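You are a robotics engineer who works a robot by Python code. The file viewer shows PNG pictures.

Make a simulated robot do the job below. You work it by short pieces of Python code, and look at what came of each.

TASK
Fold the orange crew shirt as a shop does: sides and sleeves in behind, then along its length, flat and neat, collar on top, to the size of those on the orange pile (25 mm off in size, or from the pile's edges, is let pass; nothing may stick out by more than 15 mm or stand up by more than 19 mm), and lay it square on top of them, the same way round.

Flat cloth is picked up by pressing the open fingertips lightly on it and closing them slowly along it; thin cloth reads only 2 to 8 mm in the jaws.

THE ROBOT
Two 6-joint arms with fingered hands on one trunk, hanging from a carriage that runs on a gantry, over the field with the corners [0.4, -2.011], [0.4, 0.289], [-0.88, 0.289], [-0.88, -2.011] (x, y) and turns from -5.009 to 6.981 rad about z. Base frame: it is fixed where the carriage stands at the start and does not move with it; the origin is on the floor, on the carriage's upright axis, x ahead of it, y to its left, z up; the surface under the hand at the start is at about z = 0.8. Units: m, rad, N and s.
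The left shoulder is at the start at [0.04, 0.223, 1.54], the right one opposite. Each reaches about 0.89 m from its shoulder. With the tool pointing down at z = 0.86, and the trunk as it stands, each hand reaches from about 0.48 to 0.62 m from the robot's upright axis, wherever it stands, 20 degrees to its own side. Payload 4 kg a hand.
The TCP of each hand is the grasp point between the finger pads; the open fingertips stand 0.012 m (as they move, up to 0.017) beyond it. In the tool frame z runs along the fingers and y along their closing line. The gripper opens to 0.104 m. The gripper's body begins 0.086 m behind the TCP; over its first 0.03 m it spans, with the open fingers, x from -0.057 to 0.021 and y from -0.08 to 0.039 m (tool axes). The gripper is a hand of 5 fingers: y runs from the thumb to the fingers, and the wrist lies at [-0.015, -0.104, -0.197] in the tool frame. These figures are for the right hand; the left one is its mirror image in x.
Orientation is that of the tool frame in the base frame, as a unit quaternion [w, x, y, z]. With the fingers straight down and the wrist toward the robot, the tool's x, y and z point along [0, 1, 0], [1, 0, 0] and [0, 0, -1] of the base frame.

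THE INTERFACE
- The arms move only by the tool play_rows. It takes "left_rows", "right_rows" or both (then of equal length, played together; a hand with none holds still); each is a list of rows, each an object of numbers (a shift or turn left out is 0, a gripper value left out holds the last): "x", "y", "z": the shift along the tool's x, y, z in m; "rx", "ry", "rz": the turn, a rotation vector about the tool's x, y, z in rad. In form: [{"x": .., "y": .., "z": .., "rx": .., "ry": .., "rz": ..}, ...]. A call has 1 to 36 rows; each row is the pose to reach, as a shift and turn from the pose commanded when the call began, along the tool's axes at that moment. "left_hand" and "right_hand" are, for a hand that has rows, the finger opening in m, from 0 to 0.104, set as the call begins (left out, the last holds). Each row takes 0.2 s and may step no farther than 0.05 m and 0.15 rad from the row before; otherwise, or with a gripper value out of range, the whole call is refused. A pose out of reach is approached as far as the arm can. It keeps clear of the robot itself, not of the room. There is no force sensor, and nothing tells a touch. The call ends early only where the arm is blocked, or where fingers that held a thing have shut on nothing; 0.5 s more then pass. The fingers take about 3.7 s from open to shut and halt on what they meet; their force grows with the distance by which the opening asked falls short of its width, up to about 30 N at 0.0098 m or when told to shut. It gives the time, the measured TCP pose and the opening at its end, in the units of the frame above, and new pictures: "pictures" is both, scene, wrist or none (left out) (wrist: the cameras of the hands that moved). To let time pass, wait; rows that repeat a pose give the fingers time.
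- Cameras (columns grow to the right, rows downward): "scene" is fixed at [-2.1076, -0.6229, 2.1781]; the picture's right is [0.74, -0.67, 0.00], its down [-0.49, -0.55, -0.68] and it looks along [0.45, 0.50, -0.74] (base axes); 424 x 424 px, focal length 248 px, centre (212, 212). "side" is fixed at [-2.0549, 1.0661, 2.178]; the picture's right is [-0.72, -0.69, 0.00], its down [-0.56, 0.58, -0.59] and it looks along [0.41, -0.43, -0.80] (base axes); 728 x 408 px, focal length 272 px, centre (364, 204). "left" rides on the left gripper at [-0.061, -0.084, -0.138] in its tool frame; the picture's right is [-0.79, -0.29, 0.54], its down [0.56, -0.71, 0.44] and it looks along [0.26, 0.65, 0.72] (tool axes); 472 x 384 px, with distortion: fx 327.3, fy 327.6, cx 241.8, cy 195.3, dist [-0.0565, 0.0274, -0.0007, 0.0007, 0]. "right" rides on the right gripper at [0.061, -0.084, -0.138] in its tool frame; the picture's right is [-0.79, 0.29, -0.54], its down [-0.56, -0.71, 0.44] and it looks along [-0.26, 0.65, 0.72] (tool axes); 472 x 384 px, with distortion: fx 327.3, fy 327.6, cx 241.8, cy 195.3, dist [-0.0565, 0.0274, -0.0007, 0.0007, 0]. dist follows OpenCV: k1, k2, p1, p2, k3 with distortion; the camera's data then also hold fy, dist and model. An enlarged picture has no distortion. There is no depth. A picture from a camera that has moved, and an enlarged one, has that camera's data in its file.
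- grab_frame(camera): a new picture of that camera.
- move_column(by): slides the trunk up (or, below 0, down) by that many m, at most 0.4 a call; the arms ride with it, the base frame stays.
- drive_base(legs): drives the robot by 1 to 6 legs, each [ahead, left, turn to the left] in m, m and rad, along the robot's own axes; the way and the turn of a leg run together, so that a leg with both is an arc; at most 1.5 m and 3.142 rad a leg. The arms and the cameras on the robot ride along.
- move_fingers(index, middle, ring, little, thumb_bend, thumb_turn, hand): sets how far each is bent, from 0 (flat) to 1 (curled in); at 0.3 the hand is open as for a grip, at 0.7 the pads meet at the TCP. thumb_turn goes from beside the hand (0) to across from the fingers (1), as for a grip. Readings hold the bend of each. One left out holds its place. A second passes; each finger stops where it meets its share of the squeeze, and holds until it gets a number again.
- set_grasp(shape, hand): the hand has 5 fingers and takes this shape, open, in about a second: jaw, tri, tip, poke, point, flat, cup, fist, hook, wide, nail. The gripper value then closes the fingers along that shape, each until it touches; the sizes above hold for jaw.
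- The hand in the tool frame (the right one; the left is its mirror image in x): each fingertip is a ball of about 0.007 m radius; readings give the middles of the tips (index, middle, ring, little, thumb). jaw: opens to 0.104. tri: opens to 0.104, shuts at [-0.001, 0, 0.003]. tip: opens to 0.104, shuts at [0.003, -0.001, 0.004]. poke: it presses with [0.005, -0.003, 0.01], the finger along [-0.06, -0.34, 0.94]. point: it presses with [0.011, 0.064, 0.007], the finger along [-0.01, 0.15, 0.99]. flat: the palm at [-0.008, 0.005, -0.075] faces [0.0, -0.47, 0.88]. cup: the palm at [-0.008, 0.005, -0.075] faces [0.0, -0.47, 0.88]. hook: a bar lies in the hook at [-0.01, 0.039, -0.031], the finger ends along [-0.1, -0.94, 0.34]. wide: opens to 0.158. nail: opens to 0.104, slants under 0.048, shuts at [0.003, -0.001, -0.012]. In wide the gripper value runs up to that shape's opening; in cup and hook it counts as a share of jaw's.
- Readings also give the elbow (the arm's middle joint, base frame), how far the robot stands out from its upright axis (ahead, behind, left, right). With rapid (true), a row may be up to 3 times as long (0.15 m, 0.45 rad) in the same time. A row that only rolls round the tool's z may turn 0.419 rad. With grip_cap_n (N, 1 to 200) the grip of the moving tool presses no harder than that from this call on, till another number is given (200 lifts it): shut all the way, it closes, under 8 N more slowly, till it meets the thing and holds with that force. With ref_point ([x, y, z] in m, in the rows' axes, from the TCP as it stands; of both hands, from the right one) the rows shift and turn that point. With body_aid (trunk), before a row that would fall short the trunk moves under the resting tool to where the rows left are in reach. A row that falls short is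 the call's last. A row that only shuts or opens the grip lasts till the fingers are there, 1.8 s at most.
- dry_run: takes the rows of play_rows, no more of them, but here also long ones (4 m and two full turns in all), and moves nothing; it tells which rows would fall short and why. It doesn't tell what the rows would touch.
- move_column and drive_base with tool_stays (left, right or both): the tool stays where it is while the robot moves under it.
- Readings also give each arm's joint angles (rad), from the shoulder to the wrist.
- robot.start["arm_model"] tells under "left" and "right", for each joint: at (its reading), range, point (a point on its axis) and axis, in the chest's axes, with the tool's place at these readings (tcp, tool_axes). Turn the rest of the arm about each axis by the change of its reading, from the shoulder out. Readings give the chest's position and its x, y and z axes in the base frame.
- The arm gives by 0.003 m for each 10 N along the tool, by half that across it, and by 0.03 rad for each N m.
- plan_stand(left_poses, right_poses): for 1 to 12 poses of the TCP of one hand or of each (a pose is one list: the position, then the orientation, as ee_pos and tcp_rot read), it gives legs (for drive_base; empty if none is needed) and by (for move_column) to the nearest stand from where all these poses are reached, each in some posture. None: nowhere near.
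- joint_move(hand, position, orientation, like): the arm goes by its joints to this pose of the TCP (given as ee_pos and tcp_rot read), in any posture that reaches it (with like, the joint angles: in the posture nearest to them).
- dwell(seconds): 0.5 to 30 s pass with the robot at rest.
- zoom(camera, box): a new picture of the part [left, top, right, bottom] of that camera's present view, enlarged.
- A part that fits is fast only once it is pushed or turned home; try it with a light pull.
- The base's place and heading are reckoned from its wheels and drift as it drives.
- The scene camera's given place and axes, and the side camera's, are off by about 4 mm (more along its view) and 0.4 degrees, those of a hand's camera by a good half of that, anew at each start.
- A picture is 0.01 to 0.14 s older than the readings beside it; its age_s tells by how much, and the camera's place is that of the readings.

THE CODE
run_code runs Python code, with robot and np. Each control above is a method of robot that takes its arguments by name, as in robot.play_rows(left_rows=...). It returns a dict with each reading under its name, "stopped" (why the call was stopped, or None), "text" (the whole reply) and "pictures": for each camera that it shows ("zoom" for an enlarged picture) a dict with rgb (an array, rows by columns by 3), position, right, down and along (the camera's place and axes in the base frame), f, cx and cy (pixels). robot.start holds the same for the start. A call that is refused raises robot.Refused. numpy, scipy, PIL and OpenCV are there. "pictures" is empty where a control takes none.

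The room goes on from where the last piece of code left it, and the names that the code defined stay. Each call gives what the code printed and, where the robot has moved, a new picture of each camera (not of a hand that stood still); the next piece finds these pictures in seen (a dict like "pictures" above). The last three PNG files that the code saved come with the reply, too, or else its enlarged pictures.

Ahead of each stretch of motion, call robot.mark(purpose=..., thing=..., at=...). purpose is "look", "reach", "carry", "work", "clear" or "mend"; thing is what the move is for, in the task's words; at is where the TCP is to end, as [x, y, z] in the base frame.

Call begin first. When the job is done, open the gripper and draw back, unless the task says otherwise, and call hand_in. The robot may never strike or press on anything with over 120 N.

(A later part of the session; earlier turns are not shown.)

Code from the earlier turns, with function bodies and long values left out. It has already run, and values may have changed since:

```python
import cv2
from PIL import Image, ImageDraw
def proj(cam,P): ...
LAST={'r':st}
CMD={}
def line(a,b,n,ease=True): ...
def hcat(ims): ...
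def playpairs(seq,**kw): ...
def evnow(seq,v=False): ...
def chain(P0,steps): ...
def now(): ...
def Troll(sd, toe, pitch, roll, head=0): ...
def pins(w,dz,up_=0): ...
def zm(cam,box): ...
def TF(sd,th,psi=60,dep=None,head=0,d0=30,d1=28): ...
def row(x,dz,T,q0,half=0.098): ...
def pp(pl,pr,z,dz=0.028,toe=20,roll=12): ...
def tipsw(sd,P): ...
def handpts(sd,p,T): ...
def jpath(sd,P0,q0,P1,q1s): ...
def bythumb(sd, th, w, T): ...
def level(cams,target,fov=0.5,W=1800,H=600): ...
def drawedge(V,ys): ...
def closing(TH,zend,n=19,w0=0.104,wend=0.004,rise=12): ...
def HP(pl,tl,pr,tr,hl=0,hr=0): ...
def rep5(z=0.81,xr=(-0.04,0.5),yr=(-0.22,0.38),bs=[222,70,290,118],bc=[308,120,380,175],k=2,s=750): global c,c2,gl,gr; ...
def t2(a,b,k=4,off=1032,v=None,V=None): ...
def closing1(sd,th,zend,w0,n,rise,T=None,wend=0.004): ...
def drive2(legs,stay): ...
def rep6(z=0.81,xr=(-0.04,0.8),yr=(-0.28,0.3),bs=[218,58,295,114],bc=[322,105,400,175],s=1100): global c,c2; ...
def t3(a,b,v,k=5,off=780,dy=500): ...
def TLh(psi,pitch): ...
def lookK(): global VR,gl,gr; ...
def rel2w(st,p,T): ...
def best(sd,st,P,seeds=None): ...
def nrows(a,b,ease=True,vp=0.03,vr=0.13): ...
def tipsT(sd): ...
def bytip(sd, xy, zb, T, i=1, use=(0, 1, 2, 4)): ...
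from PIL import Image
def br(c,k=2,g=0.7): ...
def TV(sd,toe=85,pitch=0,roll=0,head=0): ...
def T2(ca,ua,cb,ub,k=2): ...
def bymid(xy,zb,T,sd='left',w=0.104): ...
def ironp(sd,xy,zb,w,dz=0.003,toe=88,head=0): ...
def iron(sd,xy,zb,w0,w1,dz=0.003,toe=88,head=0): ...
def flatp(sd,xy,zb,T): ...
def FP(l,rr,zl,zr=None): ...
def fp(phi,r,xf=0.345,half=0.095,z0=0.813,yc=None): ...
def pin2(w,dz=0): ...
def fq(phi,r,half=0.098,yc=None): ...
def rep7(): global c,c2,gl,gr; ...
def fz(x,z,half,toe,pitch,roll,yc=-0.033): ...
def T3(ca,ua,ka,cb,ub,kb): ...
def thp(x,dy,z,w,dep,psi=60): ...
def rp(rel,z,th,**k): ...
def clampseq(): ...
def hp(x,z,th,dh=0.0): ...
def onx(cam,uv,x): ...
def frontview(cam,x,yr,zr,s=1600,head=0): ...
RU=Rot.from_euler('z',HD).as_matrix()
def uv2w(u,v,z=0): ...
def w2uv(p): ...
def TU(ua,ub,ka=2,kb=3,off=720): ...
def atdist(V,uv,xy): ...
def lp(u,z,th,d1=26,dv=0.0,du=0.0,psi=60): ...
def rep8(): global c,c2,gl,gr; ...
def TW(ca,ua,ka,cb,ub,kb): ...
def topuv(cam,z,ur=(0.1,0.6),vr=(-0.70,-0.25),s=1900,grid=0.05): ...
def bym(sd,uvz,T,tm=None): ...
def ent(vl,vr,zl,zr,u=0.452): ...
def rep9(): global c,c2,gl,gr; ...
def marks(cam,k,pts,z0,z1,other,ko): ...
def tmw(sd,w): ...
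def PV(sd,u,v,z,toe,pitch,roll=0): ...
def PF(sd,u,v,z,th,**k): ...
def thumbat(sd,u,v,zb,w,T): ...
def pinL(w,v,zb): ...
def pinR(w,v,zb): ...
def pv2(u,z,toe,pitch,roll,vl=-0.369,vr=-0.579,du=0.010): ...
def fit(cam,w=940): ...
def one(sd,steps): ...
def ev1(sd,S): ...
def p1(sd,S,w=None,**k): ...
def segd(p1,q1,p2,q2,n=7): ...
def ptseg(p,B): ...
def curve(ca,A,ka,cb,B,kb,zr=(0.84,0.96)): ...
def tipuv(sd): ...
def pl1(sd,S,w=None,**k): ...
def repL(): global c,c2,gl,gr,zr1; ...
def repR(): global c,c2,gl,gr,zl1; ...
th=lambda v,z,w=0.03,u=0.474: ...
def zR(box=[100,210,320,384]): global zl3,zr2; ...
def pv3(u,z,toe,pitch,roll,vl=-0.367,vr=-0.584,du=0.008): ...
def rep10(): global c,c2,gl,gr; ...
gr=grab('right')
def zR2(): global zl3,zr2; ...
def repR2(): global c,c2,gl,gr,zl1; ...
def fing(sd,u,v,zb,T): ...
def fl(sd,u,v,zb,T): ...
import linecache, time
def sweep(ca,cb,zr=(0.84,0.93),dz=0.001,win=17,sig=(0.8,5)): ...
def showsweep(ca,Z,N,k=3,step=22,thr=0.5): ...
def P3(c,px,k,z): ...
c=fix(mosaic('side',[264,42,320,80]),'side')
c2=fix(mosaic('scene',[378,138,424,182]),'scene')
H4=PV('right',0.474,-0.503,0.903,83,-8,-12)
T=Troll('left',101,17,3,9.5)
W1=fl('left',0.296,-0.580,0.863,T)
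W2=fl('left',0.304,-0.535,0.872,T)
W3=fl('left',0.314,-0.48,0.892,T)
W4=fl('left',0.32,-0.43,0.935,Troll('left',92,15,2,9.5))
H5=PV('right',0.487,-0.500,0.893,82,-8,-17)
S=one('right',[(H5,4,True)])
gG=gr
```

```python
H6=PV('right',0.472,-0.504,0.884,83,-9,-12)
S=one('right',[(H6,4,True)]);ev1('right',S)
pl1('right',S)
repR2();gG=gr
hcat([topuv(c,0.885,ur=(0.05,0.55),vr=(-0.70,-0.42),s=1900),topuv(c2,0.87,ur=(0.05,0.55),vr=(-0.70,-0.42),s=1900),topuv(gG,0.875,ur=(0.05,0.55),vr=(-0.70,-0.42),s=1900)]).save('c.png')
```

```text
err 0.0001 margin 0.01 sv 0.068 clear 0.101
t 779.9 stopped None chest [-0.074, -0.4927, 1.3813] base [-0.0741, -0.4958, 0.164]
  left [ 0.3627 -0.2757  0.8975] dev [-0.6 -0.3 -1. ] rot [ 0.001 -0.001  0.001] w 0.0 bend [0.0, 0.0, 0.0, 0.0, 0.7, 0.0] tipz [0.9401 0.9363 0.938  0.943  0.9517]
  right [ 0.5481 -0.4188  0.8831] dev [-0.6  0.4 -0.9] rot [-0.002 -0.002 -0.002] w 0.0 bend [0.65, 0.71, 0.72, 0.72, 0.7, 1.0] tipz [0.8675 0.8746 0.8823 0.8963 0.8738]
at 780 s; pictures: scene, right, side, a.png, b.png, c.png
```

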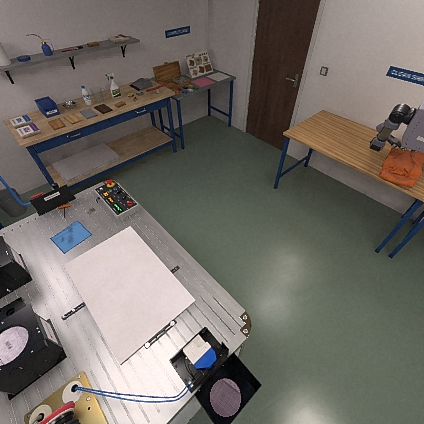

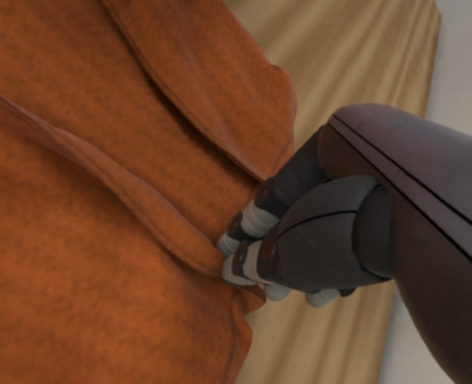

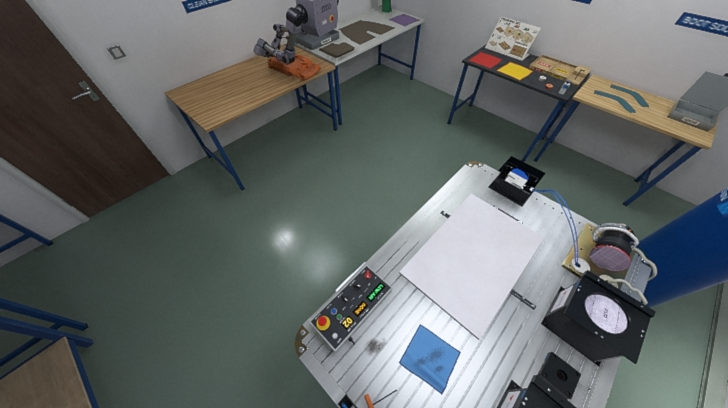

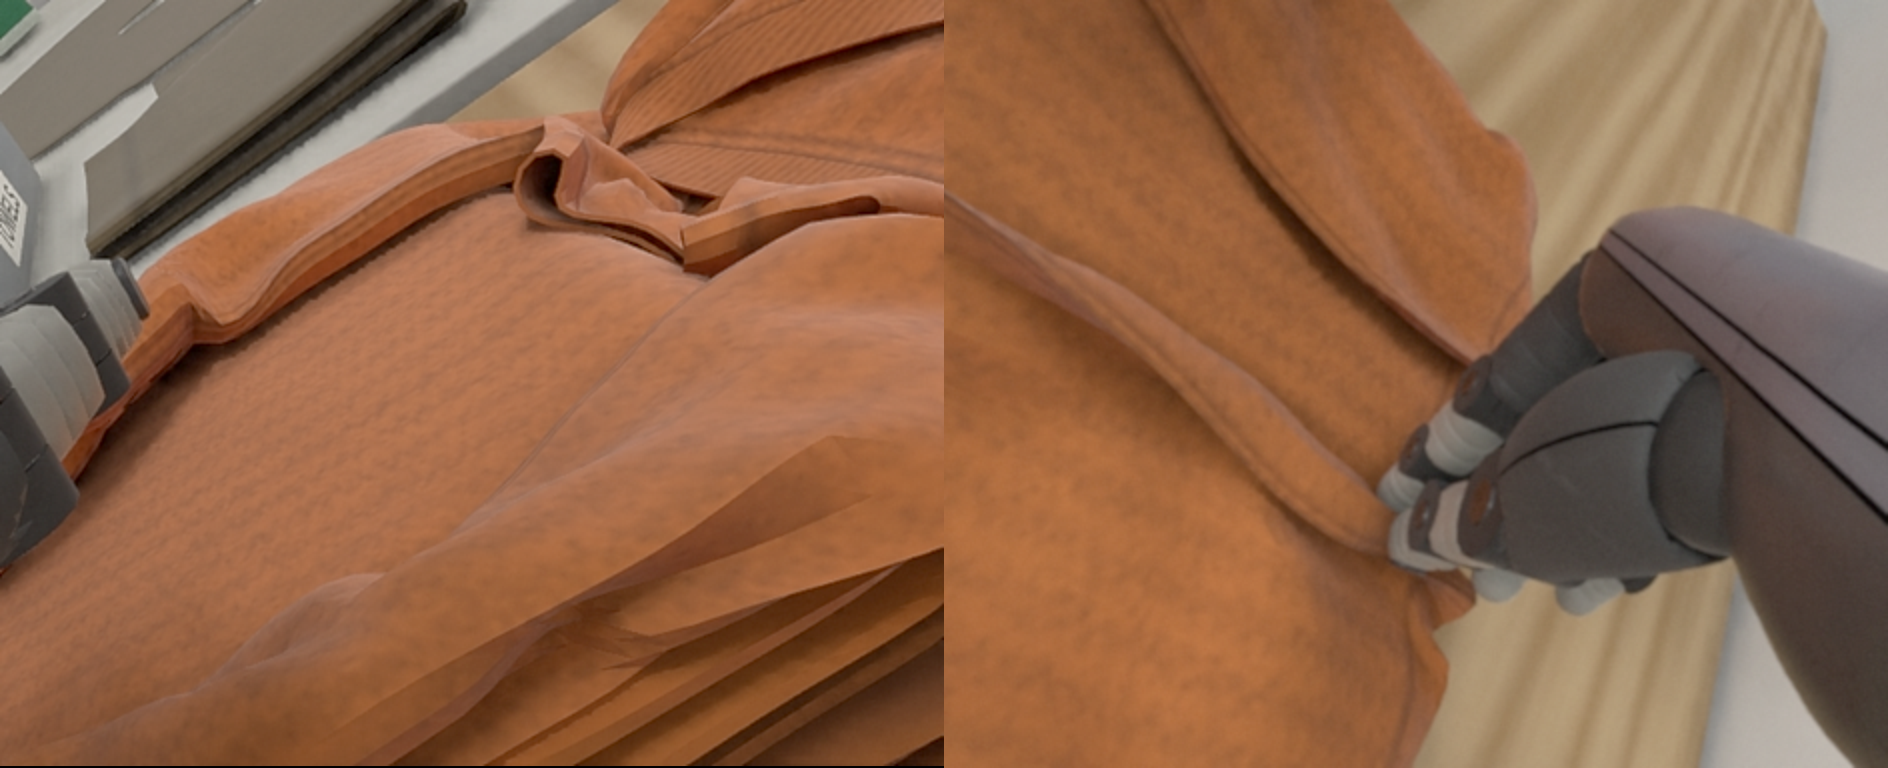

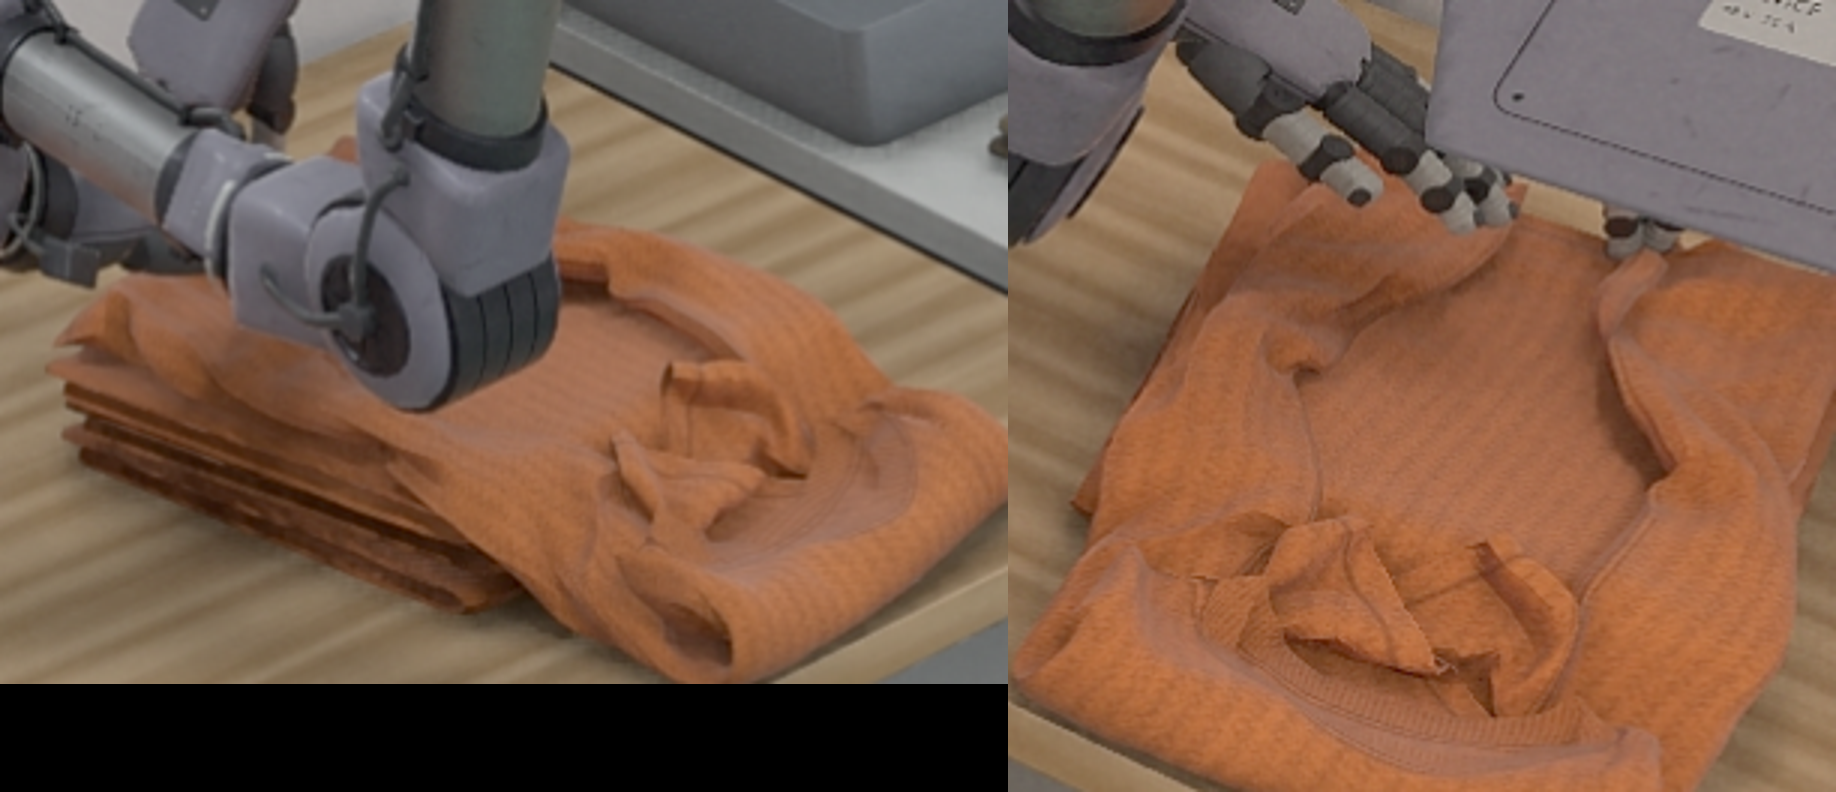

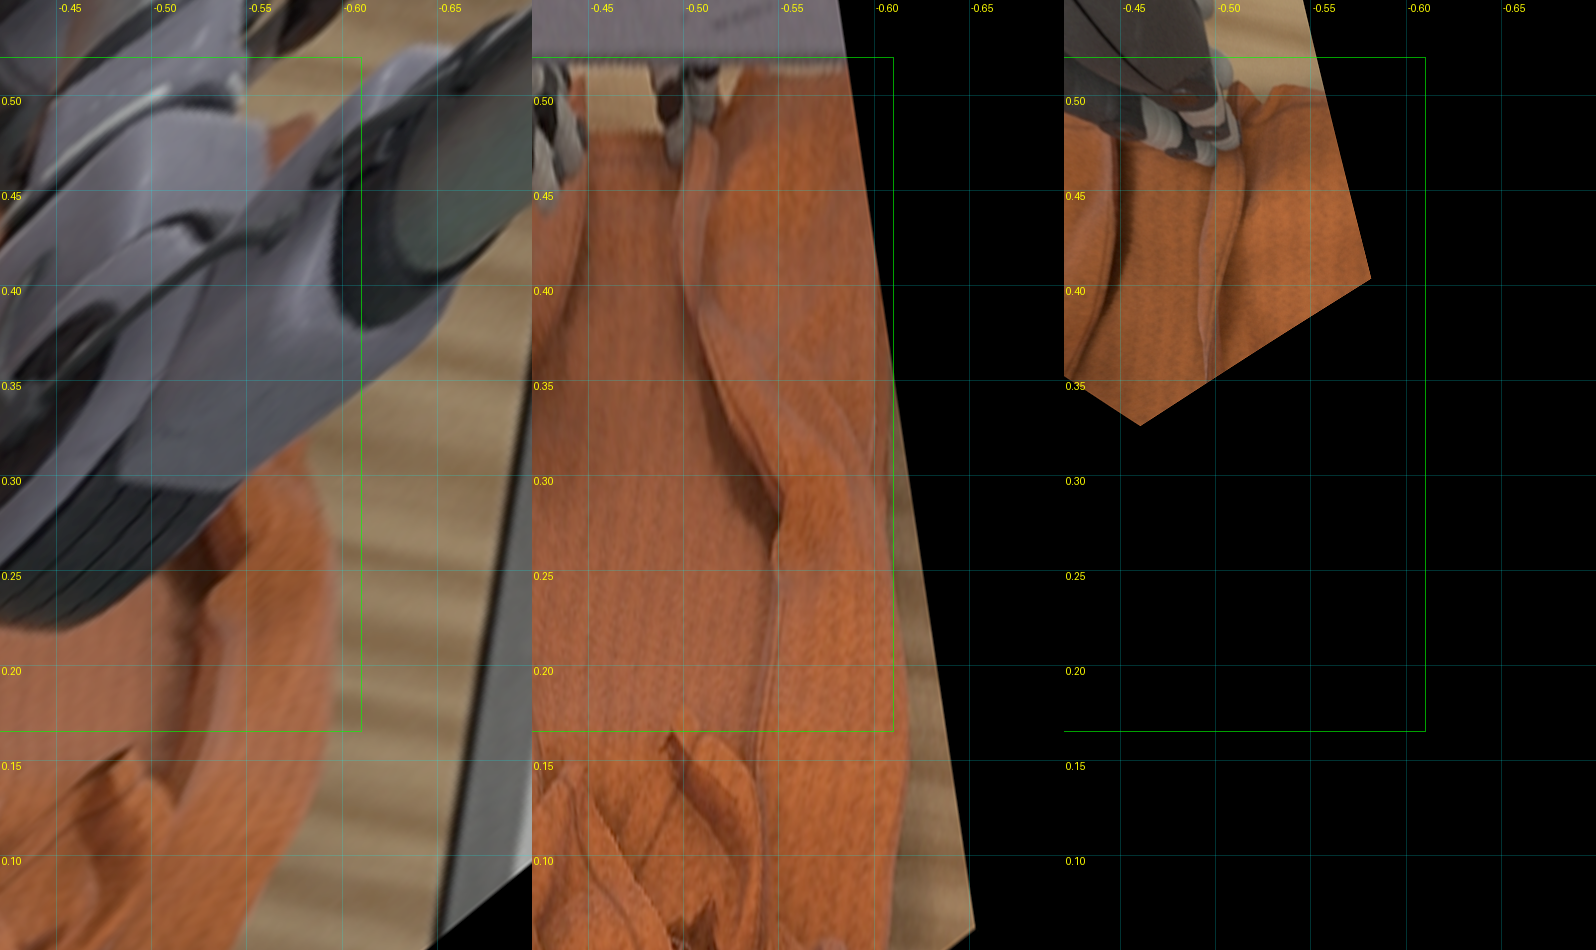

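```python
Tg=CMD['right'][1];th=CMD['right'][0]+Tg@np.array([0,-0.008,0.0025])
ws=[0.005,0.011,0.017,0.022]
S=[bythumb('right',th+[0,0,0.001+0.22*w],w,Tg) for w in ws]
U1=PV('right',0.462,-0.505,0.93,83,-6,-10);U2=PV('right',0.43,-0.585,0.985,80,0,-4)
S+=line(S[-1],U1,3,False)+line(U1,U2,5,True);ev1('right',S)
robot.mark(purpose='clear',thing='orange crew shirt: let go of the right hem corner',at=[float(x) for x in U2[0]])
pl1('right',S,w=0.022)
repR2();gH=gr;br(gr,3).save('c.png')
```

```text
err 0.0000 margin -0.00 sv 0.066 clear 0.095
t 783.6 stopped None chest [-0.0739, -0.4927, 1.3813] base [-0.0741, -0.4958, 0.164]
  left [ 0.3628 -0.2758  0.8976] dev [-0.5 -0.4 -0.9] rot [ 0.001 -0.001  0.001] w 0.0 bend [0.0, 0.0, 0.0, 0.0, 0.7, 0.0] tipz [0.9402 0.9364 0.9381 0.9431 0.9518]
  right [ 0.5211 -0.5072  0.9836] dev [ 0.4 -1.2 -1.4] rot [ 0.004 -0.    -0.001] w 0.0228 bend [0.61, 0.61, 0.61, 0.61, 0.61, 1.0] tipz [0.9719 0.9744 0.9783 0.9924 0.9738]
at 784 s; pictures: scene, right, side, a.png, b.png, c.png
```

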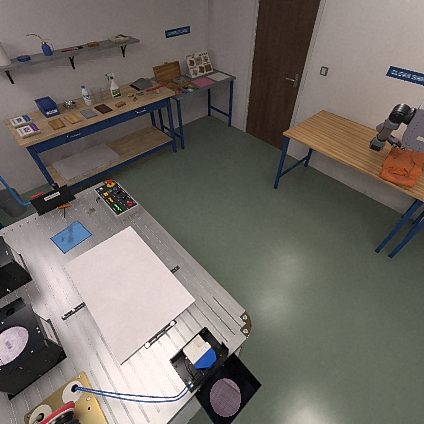

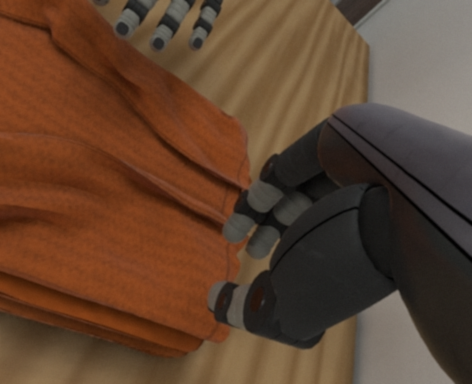

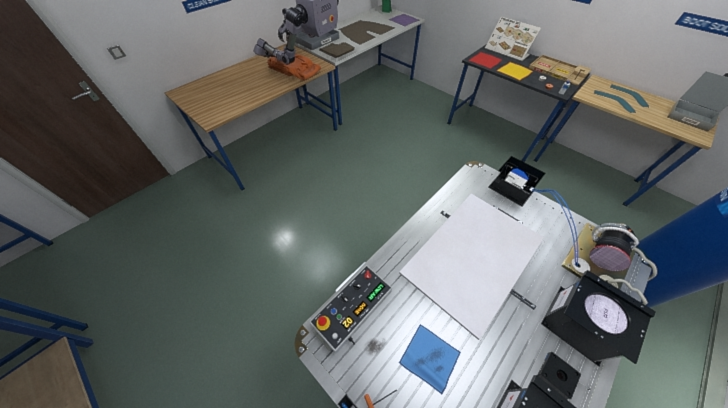

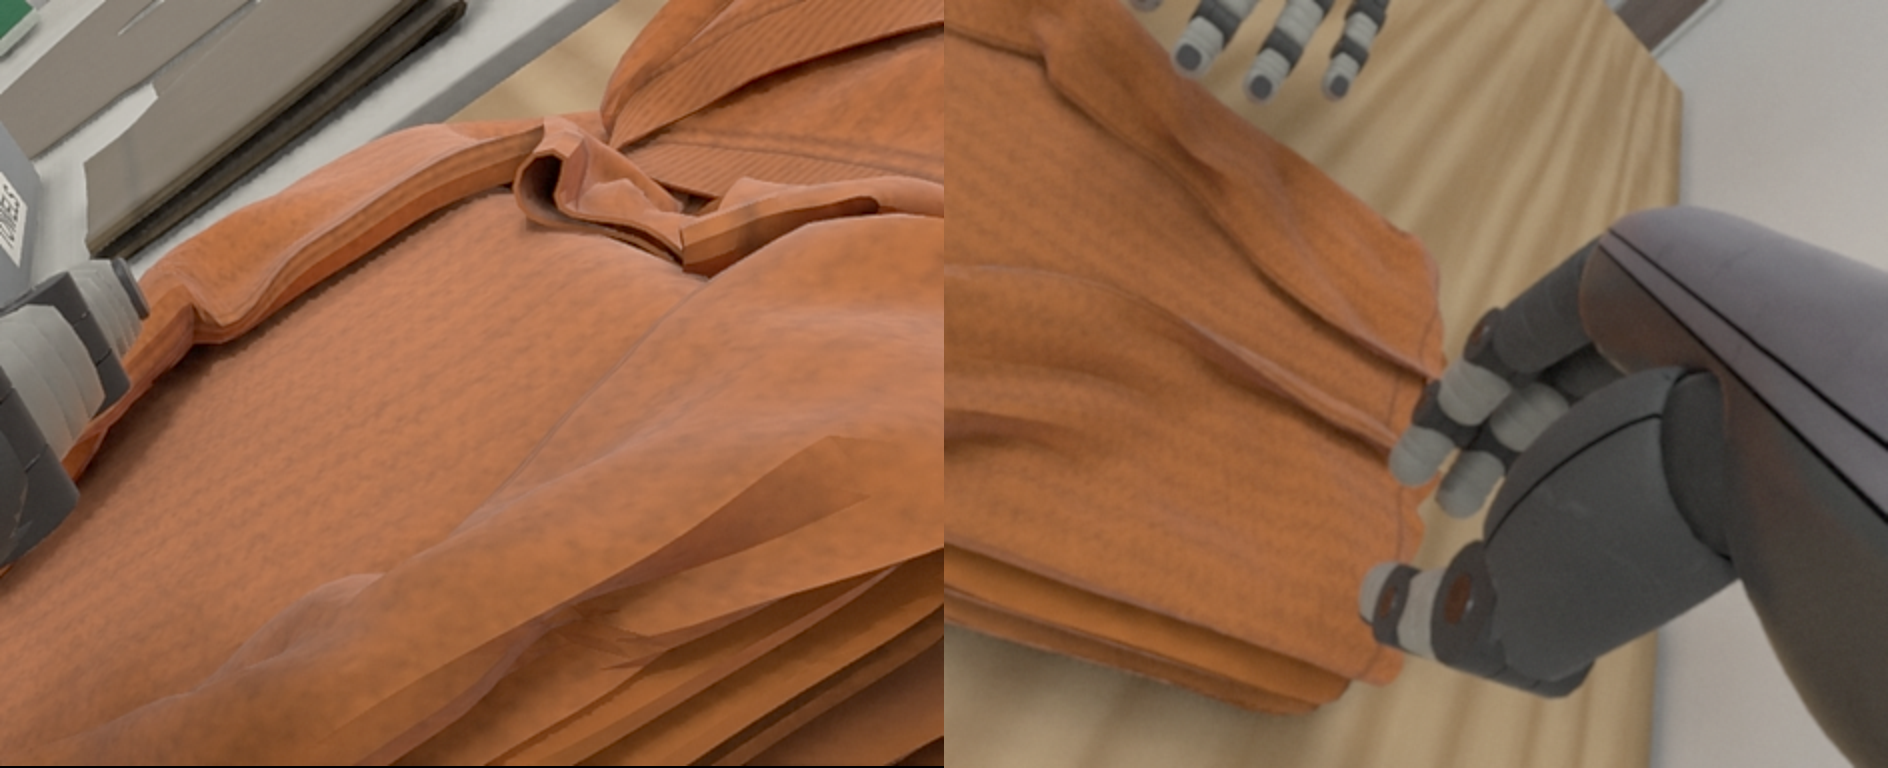

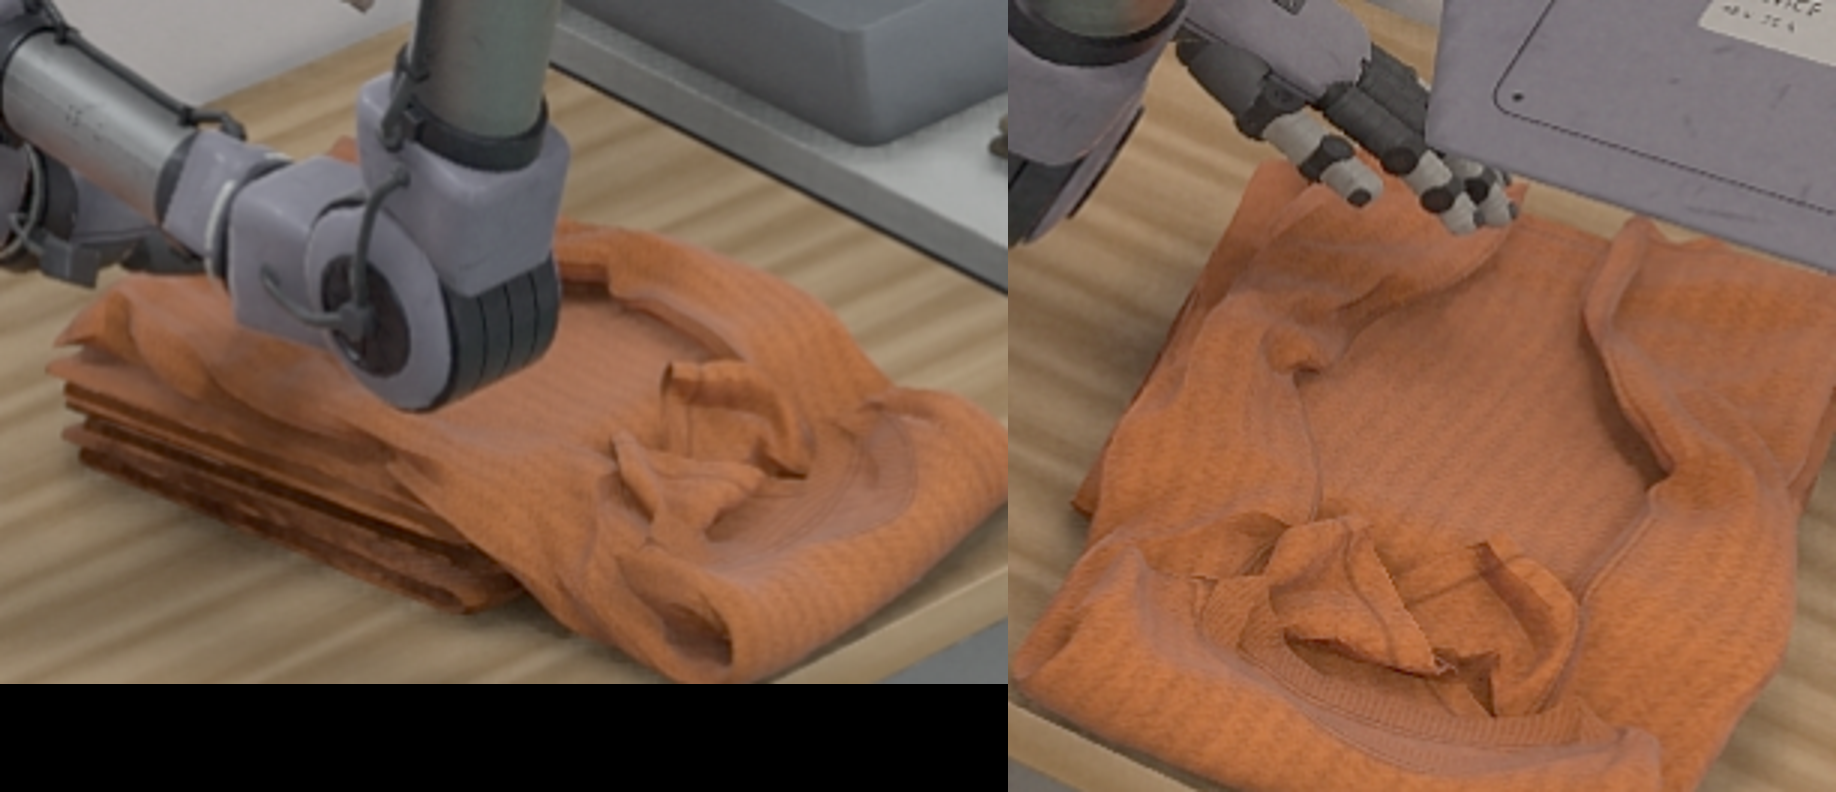

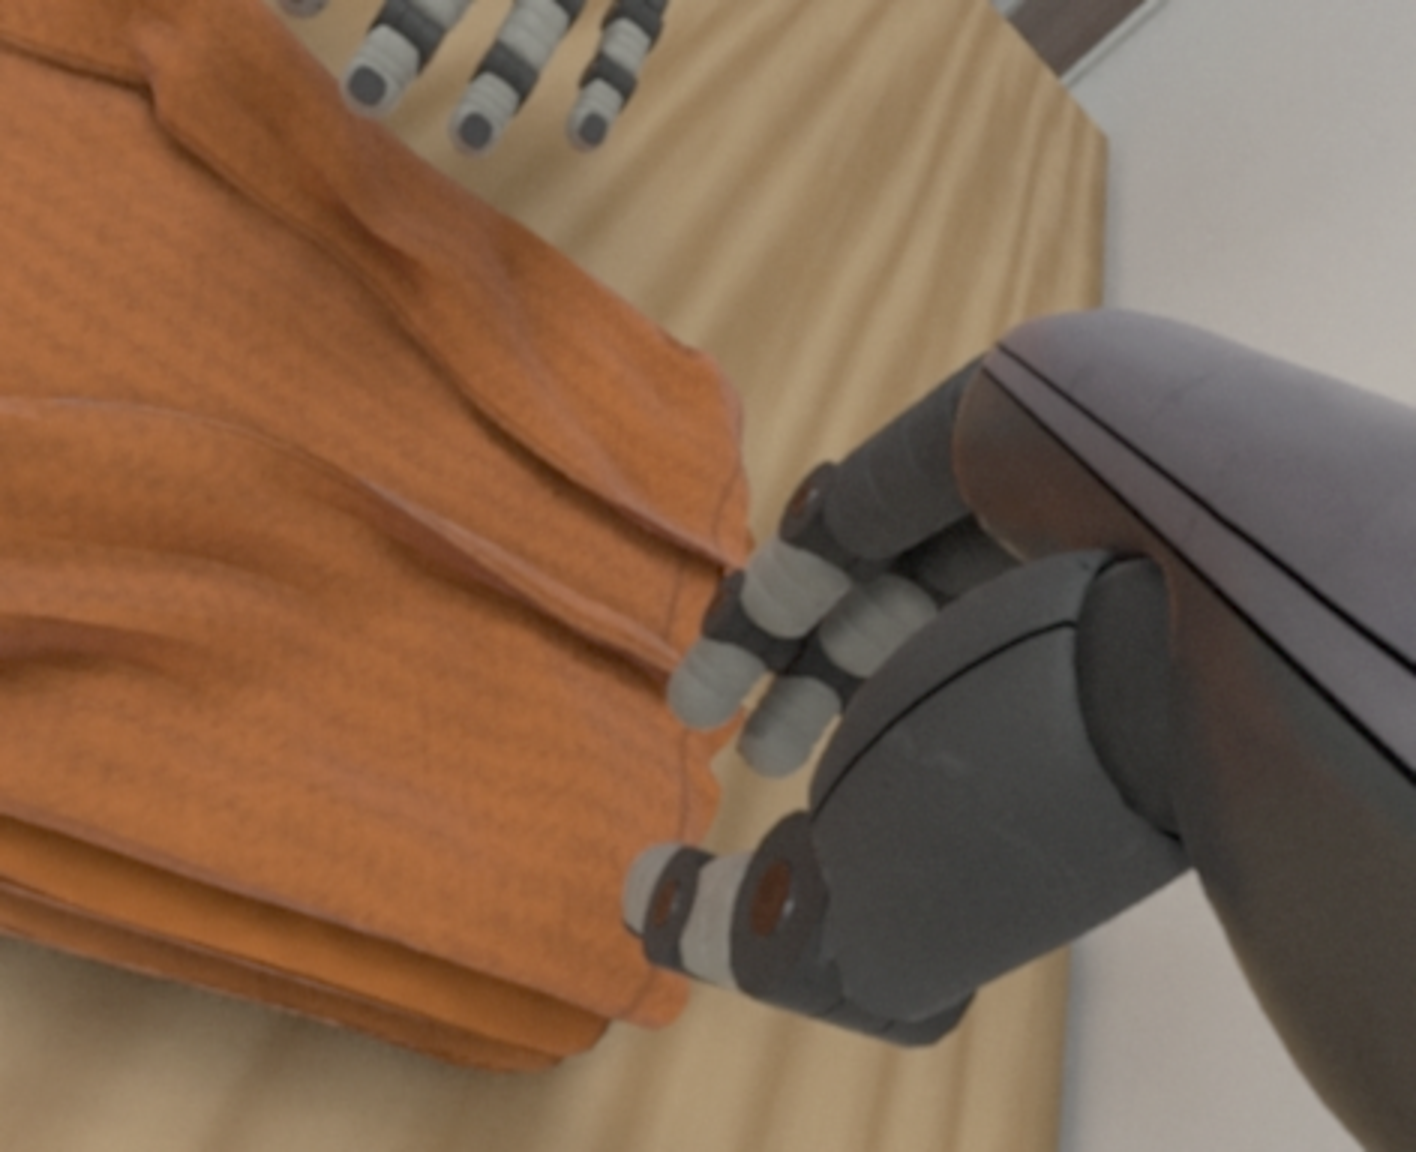

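```python
def hires(name,nx=2,ny=2,ov=24):
    W,H=472,384;out=[]
    w=(W+ov*(nx-1))/nx;h=(H+ov*(ny-1))/ny
    for i in range(nx):
        for j in range(ny):
            x=i*(w-ov);y=j*(h-ov);out.append(zm(name,[int(x),int(y),int(min(W,x+w)),int(min(H,y+h))]))
    return out
def ortho(cams,P,pre):
    out=np.zeros(P.shape[:2],'f4');wt=np.zeros(P.shape[:2],'f4')
    for cam,I in zip(cams,pre):
        uv,dep=proj(cam,P);h,w=I.shape[:2]
        m=np.clip(np.minimum(np.minimum(uv[...,0],w-uv[...,0]),np.minimum(uv[...,1],h-uv[...,1]))/10,0,1).astype('f4')*(dep>0.02)
        out+=m*cv2.remap(I,(uv[...,0]-.5).astype('f4'),(uv[...,1]-.5).astype('f4'),cv2.INTER_LINEAR);wt+=m
    return out/np.maximum(wt,1e-6),wt>0.3
def hmap(views,ur=(0.12,0.54),vr=(-0.66,-0.29),s=1000,zr=(0.85,0.925),dz=0.001,win=4.0,pairs=None):
    H=int((ur[1]-ur[0])*s);W=int((vr[1]-vr[0])*s)
    U=ur[1]-(np.arange(H)+.5)/s;V=vr[1]-(np.arange(W)+.5)/s
    G=np.stack(list(np.meshgrid(U,V,indexing='ij'))+[np.zeros((H,W))],-1)@RU.T
    def pre(c):
        r=c['rgb'].astype('f4');g=np.log(r.mean(2)+5);g=cv2.GaussianBlur(g,(0,0),1.0)
        cl=cv2.GaussianBlur(((r[...,0]>1.45*r[...,1]-5)&(r[...,0]>1.8*r[...,2]-5)).astype('f4'),(0,0),1.0);return g,cl
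    PR=[[pre(c) for c in v] for v in views]
    pairs=pairs or [(i,j) for i in range(len(views)) for j in range(i)]
    bl=lambda I,w=win:cv2.GaussianBlur(I,(0,0),w);zs=np.arange(zr[0],zr[1],dz);C=[]
    for z in zs:
        P=G+[0,0,z];I=[]
        for v,pr in zip(views,PR):
            g,m=ortho(v,P,[p[0] for p in pr]);cl,_=ortho(v,P,[p[1] for p in pr]);m=(m&(cl>0.8)).astype('f4')
            h=np.tanh((g-bl(g*m,3.)/np.maximum(bl(m,3.),1e-3))/0.025)*m;I.append((h.astype('f4'),m))
        num=np.zeros((H,W),'f4');den=np.zeros((H,W),'f4')
        for i,j in pairs:
            a,ma=I[i];b,mb=I[j];m=ma*mb;w=bl(m);n=bl(a*b)/np.sqrt(np.maximum(bl(a*a*m)*bl(b*b*m),1e-6));w=(w>0.7)*m;num+=n*w;den+=w
        C.append(np.where(den>0,num/(den+0.15),0))
    C=np.array(C);k=C.argmax(0);return dict(Z=zs[k],N=C.max(0),U=U,V=V,C=C,zs=zs,s=s,ur=ur,vr=vr)
def showh(h,thr=0.45,k=3,step=15,z0=0.86,z1=0.91):
    Z,N=h['Z'],h['N'];col=cv2.applyColorMap((np.clip((Z-z0)/(z1-z0),0,1)*255).astype('u1'),cv2.COLORMAP_TURBO)[...,::-1].copy();col[N<thr]=40
    im=Image.fromarray(col).resize((Z.shape[1]*k,Z.shape[0]*k),0);D=ImageDraw.Draw(im,'RGBA');s=h['s']*k;ur,vr=h['ur'],h['vr']
    for y in range(step//2,Z.shape[0],step):
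        for x in range(step//2,Z.shape[1],step):
            m=N[y-3:y+4,x-3:x+4]>thr
            if m.sum()>15:D.text((x*k-7,y*k-5),'%d'%round((np.median(Z[y-3:y+4,x-3:x+4][m])-0.8)*1000),fill=(255,255,255),stroke_width=1,stroke_fill=(0,0,0))
    for u in np.arange(np.ceil(ur[0]/.05)*.05,ur[1],.05):y=(ur[1]-u)*s;D.line([0,y,im.size[0],y],fill=(255,255,255,50));D.text((2,y),'%.2f'%u,fill=(255,255,0))
    for v in np.arange(np.ceil(vr[0]/.05)*.05,vr[1],.05):x=(vr[1]-v)*s;D.line([x,0,x,im.size[1]],fill=(255,255,255,50));D.text((x+2,2),'%.2f'%v,fill=(255,255,0))
    D.rectangle([(vr[1]+0.337)*s,(ur[1]-0.52)*s,(vr[1]+0.610)*s,(ur[1]-0.165)*s],outline=(0,255,0,160))
    return im
VR1=hires('right');VL1=hires('left')
for toe in (35,45,60,75):
  for u in (0.48,0.38,0.28):
    PL=fl('left',u,-0.40,0.865,Troll('left',toe,26,0,9.5));PR_=fl('right',u,-0.55,0.865,Troll('right',toe,26,0,9.5))
    print(toe,u,end=' ');evnow(chain(now(),[((PL,PR_),6,True)])[2:])
```

```text
35 0.48 err 0.0001 margin 0.11 sv 0.084 clear 0.149
35 0.38 err 0.0001 margin 0.09 sv 0.092 clear 0.149
35 0.28 err 0.0001 margin 0.07 sv 0.089 clear 0.149
45 0.48 err 0.0001 margin 0.17 sv 0.083 clear 0.168
45 0.38 err 0.0001 margin 0.14 sv 0.095 clear 0.168
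45 0.28 err 0.0001 margin 0.13 sv 0.092 clear 0.168
60 0.48 err 0.0000 margin 0.25 sv 0.057 clear 0.181
60 0.38 err 0.0001 margin 0.19 sv 0.099 clear 0.181
60 0.28 err 0.0001 margin 0.19 sv 0.102 clear 0.181
75 0.48 err 0.0350 margin 0.10 sv 0.005 clear 0.188
75 0.38 err 0.0001 margin 0.25 sv 0.078 clear 0.188
75 0.28 err 0.0001 margin 0.23 sv 0.111 clear 0.188
at 784 s; pictures: 1663_zoom.png, 1664_zoom.png, 1665_zoom.png
```

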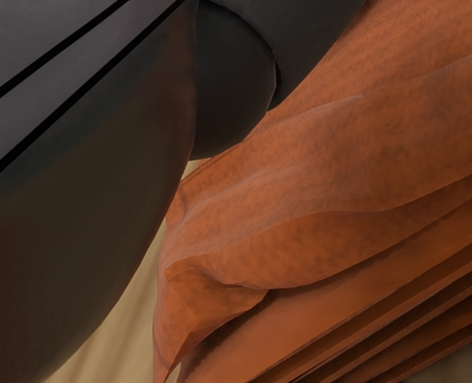

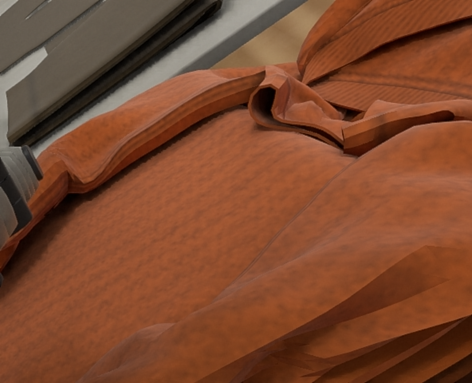

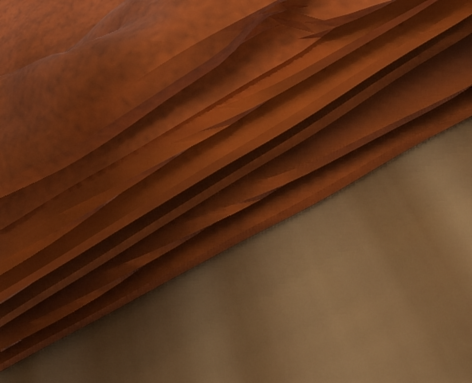

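```python
robot.mark(purpose='reach',thing='orange crew shirt: press the side folds flat',at=[float(x) for x in fl('right',0.44,-0.54,0.866,Troll('right',50,26,0,9.5))[0]])
U3=PV('right',0.385,-0.595,0.972,72,6,-2)
S=one('right',[(U3,4,True)]);ev1('right',S);pl1('right',S)
VR2=hires('right')
t0=time.time();h=hmap([VR1,VR2]);print(time.time()-t0);showh(h).save('a.png')
```

```text
err 0.0000 margin 0.14 sv 0.124 clear 0.173
t 785.0 stopped None chest [-0.0739, -0.4926, 1.3814] base [-0.0741, -0.4958, 0.164]
  left [ 0.3629 -0.2756  0.8976] dev [-0.4 -0.2 -0.9] rot [ 0.003 -0.001  0.001] w 0.0 bend [0.0, 0.0, 0.0, 0.0, 0.7, 0.0] tipz [0.9401 0.9362 0.9379 0.9429 0.9517]
  right [ 0.4785 -0.524   0.9709] dev [ 0.6 -0.7 -1.1] rot [ 0.002  0.    -0.   ] w 0.0228 bend [0.61, 0.61, 0.61, 0.61, 0.61, 1.0] tipz [0.9612 0.9632 0.9667 0.9799 0.9592]
6.1504504680633545
at 785 s; pictures: scene, right, side, a.png
```

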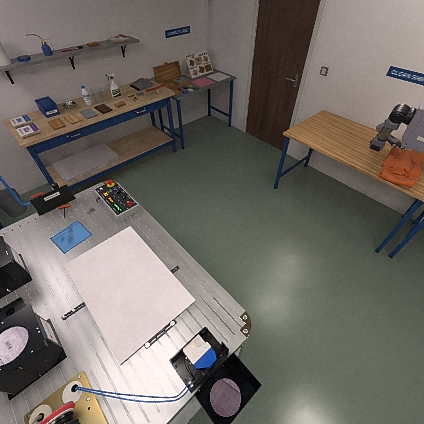

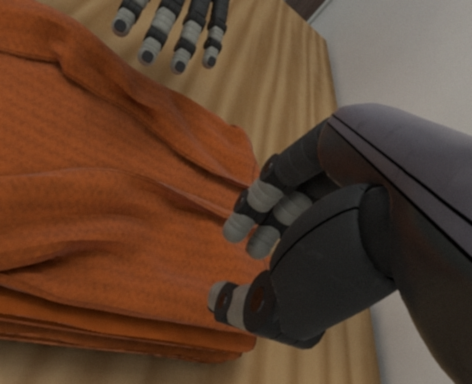

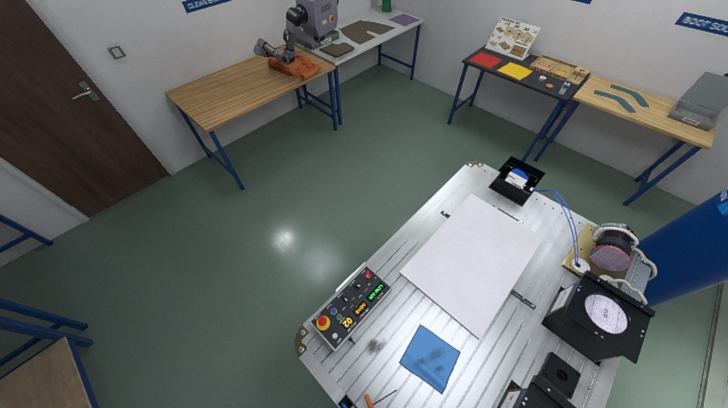

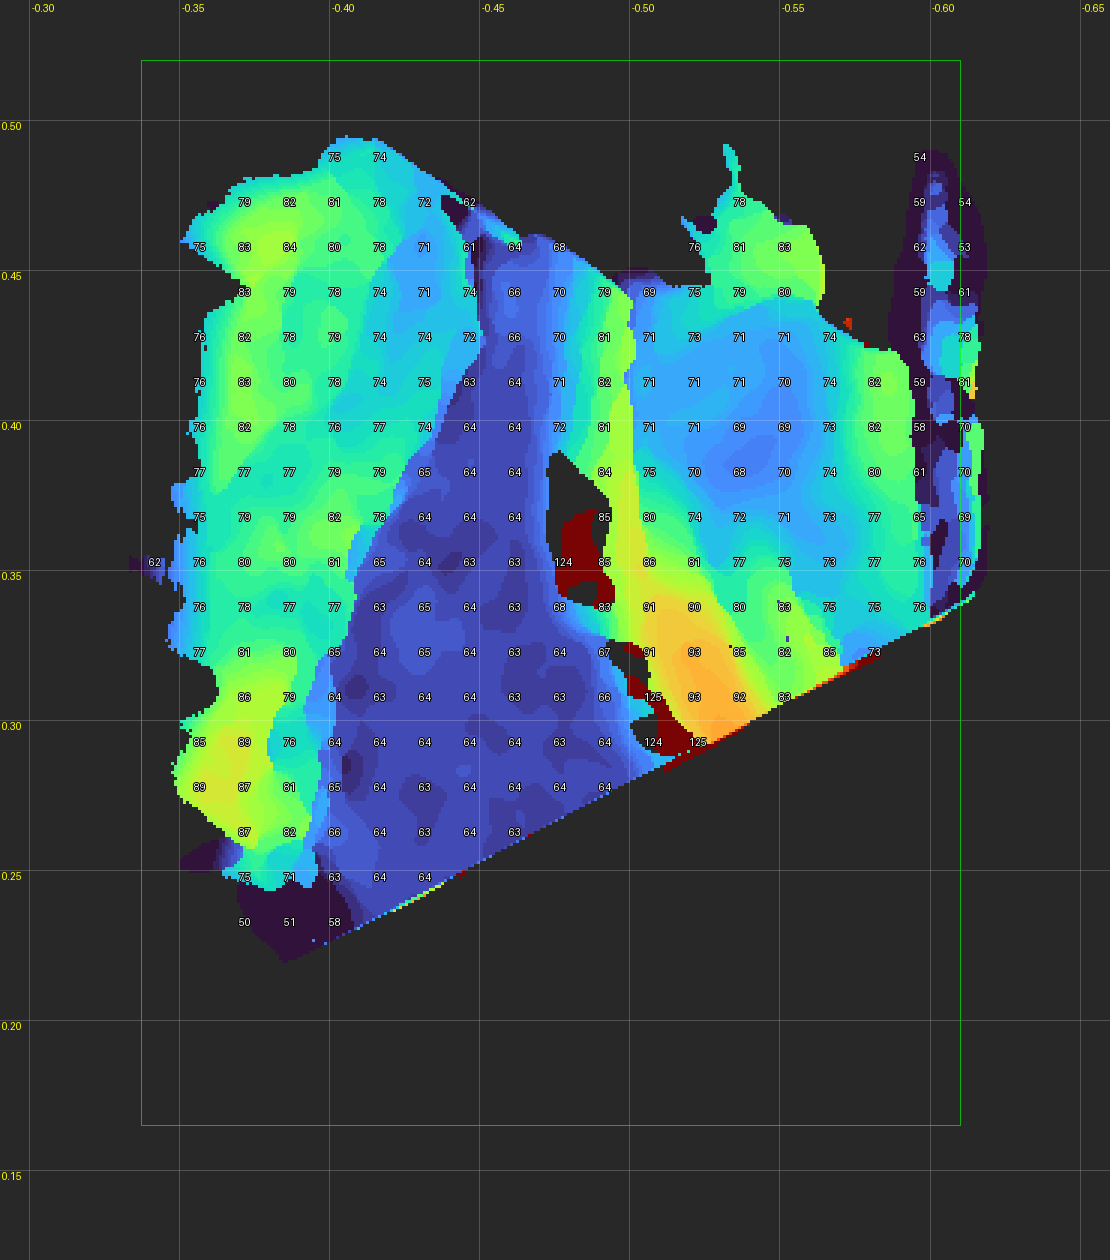

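```python
r=robot.set_grasp(shape='flat',hand='right');LAST['r']=r
def fp(ul,vl,ur_,vr_,zb,toe=55,pitch=26,roll=0):return (fl('left',ul,vl,zb,Troll('left',toe,pitch,roll,9.5)),fl('right',ur_,vr_,zb,Troll('right',toe,pitch,roll,9.5)))
Pa=fp(0.325,-0.428,0.335,-0.503,0.93,58,22);Pb=fp(0.325,-0.428,0.335,-0.503,0.895);Pc=fp(0.325,-0.428,0.335,-0.503,0.868)
seq=chain(now(),[(Pa,7,False),(Pb,2,False),(Pc,4,True)]);evnow(seq)
robot.mark(purpose='work',thing='orange crew shirt: press the side folds flat',at=[float(x) for x in Pc[1][0]])
playpairs(seq);rep9();print(tipuv('left'),tipuv('right'))
```

```text
err 0.0001 margin 0.12 sv 0.104 clear 0.119
t 789.8 stopped None chest [-0.0739, -0.4926, 1.3814] base [-0.0741, -0.4958, 0.164]
  left [ 0.3225 -0.313   0.8134] dev [-0.3  0.1 -1.1] rot [ 0.002 -0.004  0.006] w 0.0 bend [0.0, 0.0, 0.0, 0.0, 0.7, 0.0] tipz [0.8712 0.8704 0.8712 0.8722 0.8732]
  right [ 0.3661 -0.5147  0.8138] dev [-0.7  0.8 -0.7] rot [ 0.008  0.002 -0.003] w 0.0 bend [0.0, 0.02, 0.0, 0.01, 0.32, 0.0] tipz [0.8706 0.864  0.8711 0.8715 0.8741]
[[ 0.2972 -0.4318  0.8782]
 [ 0.324  -0.4272  0.8774]
 [ 0.3394 -0.404   0.8782]
 [ 0.3439 -0.3702  0.8792]
 [ 0.25   -0.4101  0.8802]] [[ 0.3075 -0.4977  0.8776]
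 [ 0.3329 -0.5044  0.871 ]
 [ 0.3486 -0.5262  0.8781]
 [ 0.3534 -0.5604  0.8785]
 [ 0.2591 -0.5203  0.8811]]
at 790 s; pictures: scene, right, left, side, a.png, b.png
```

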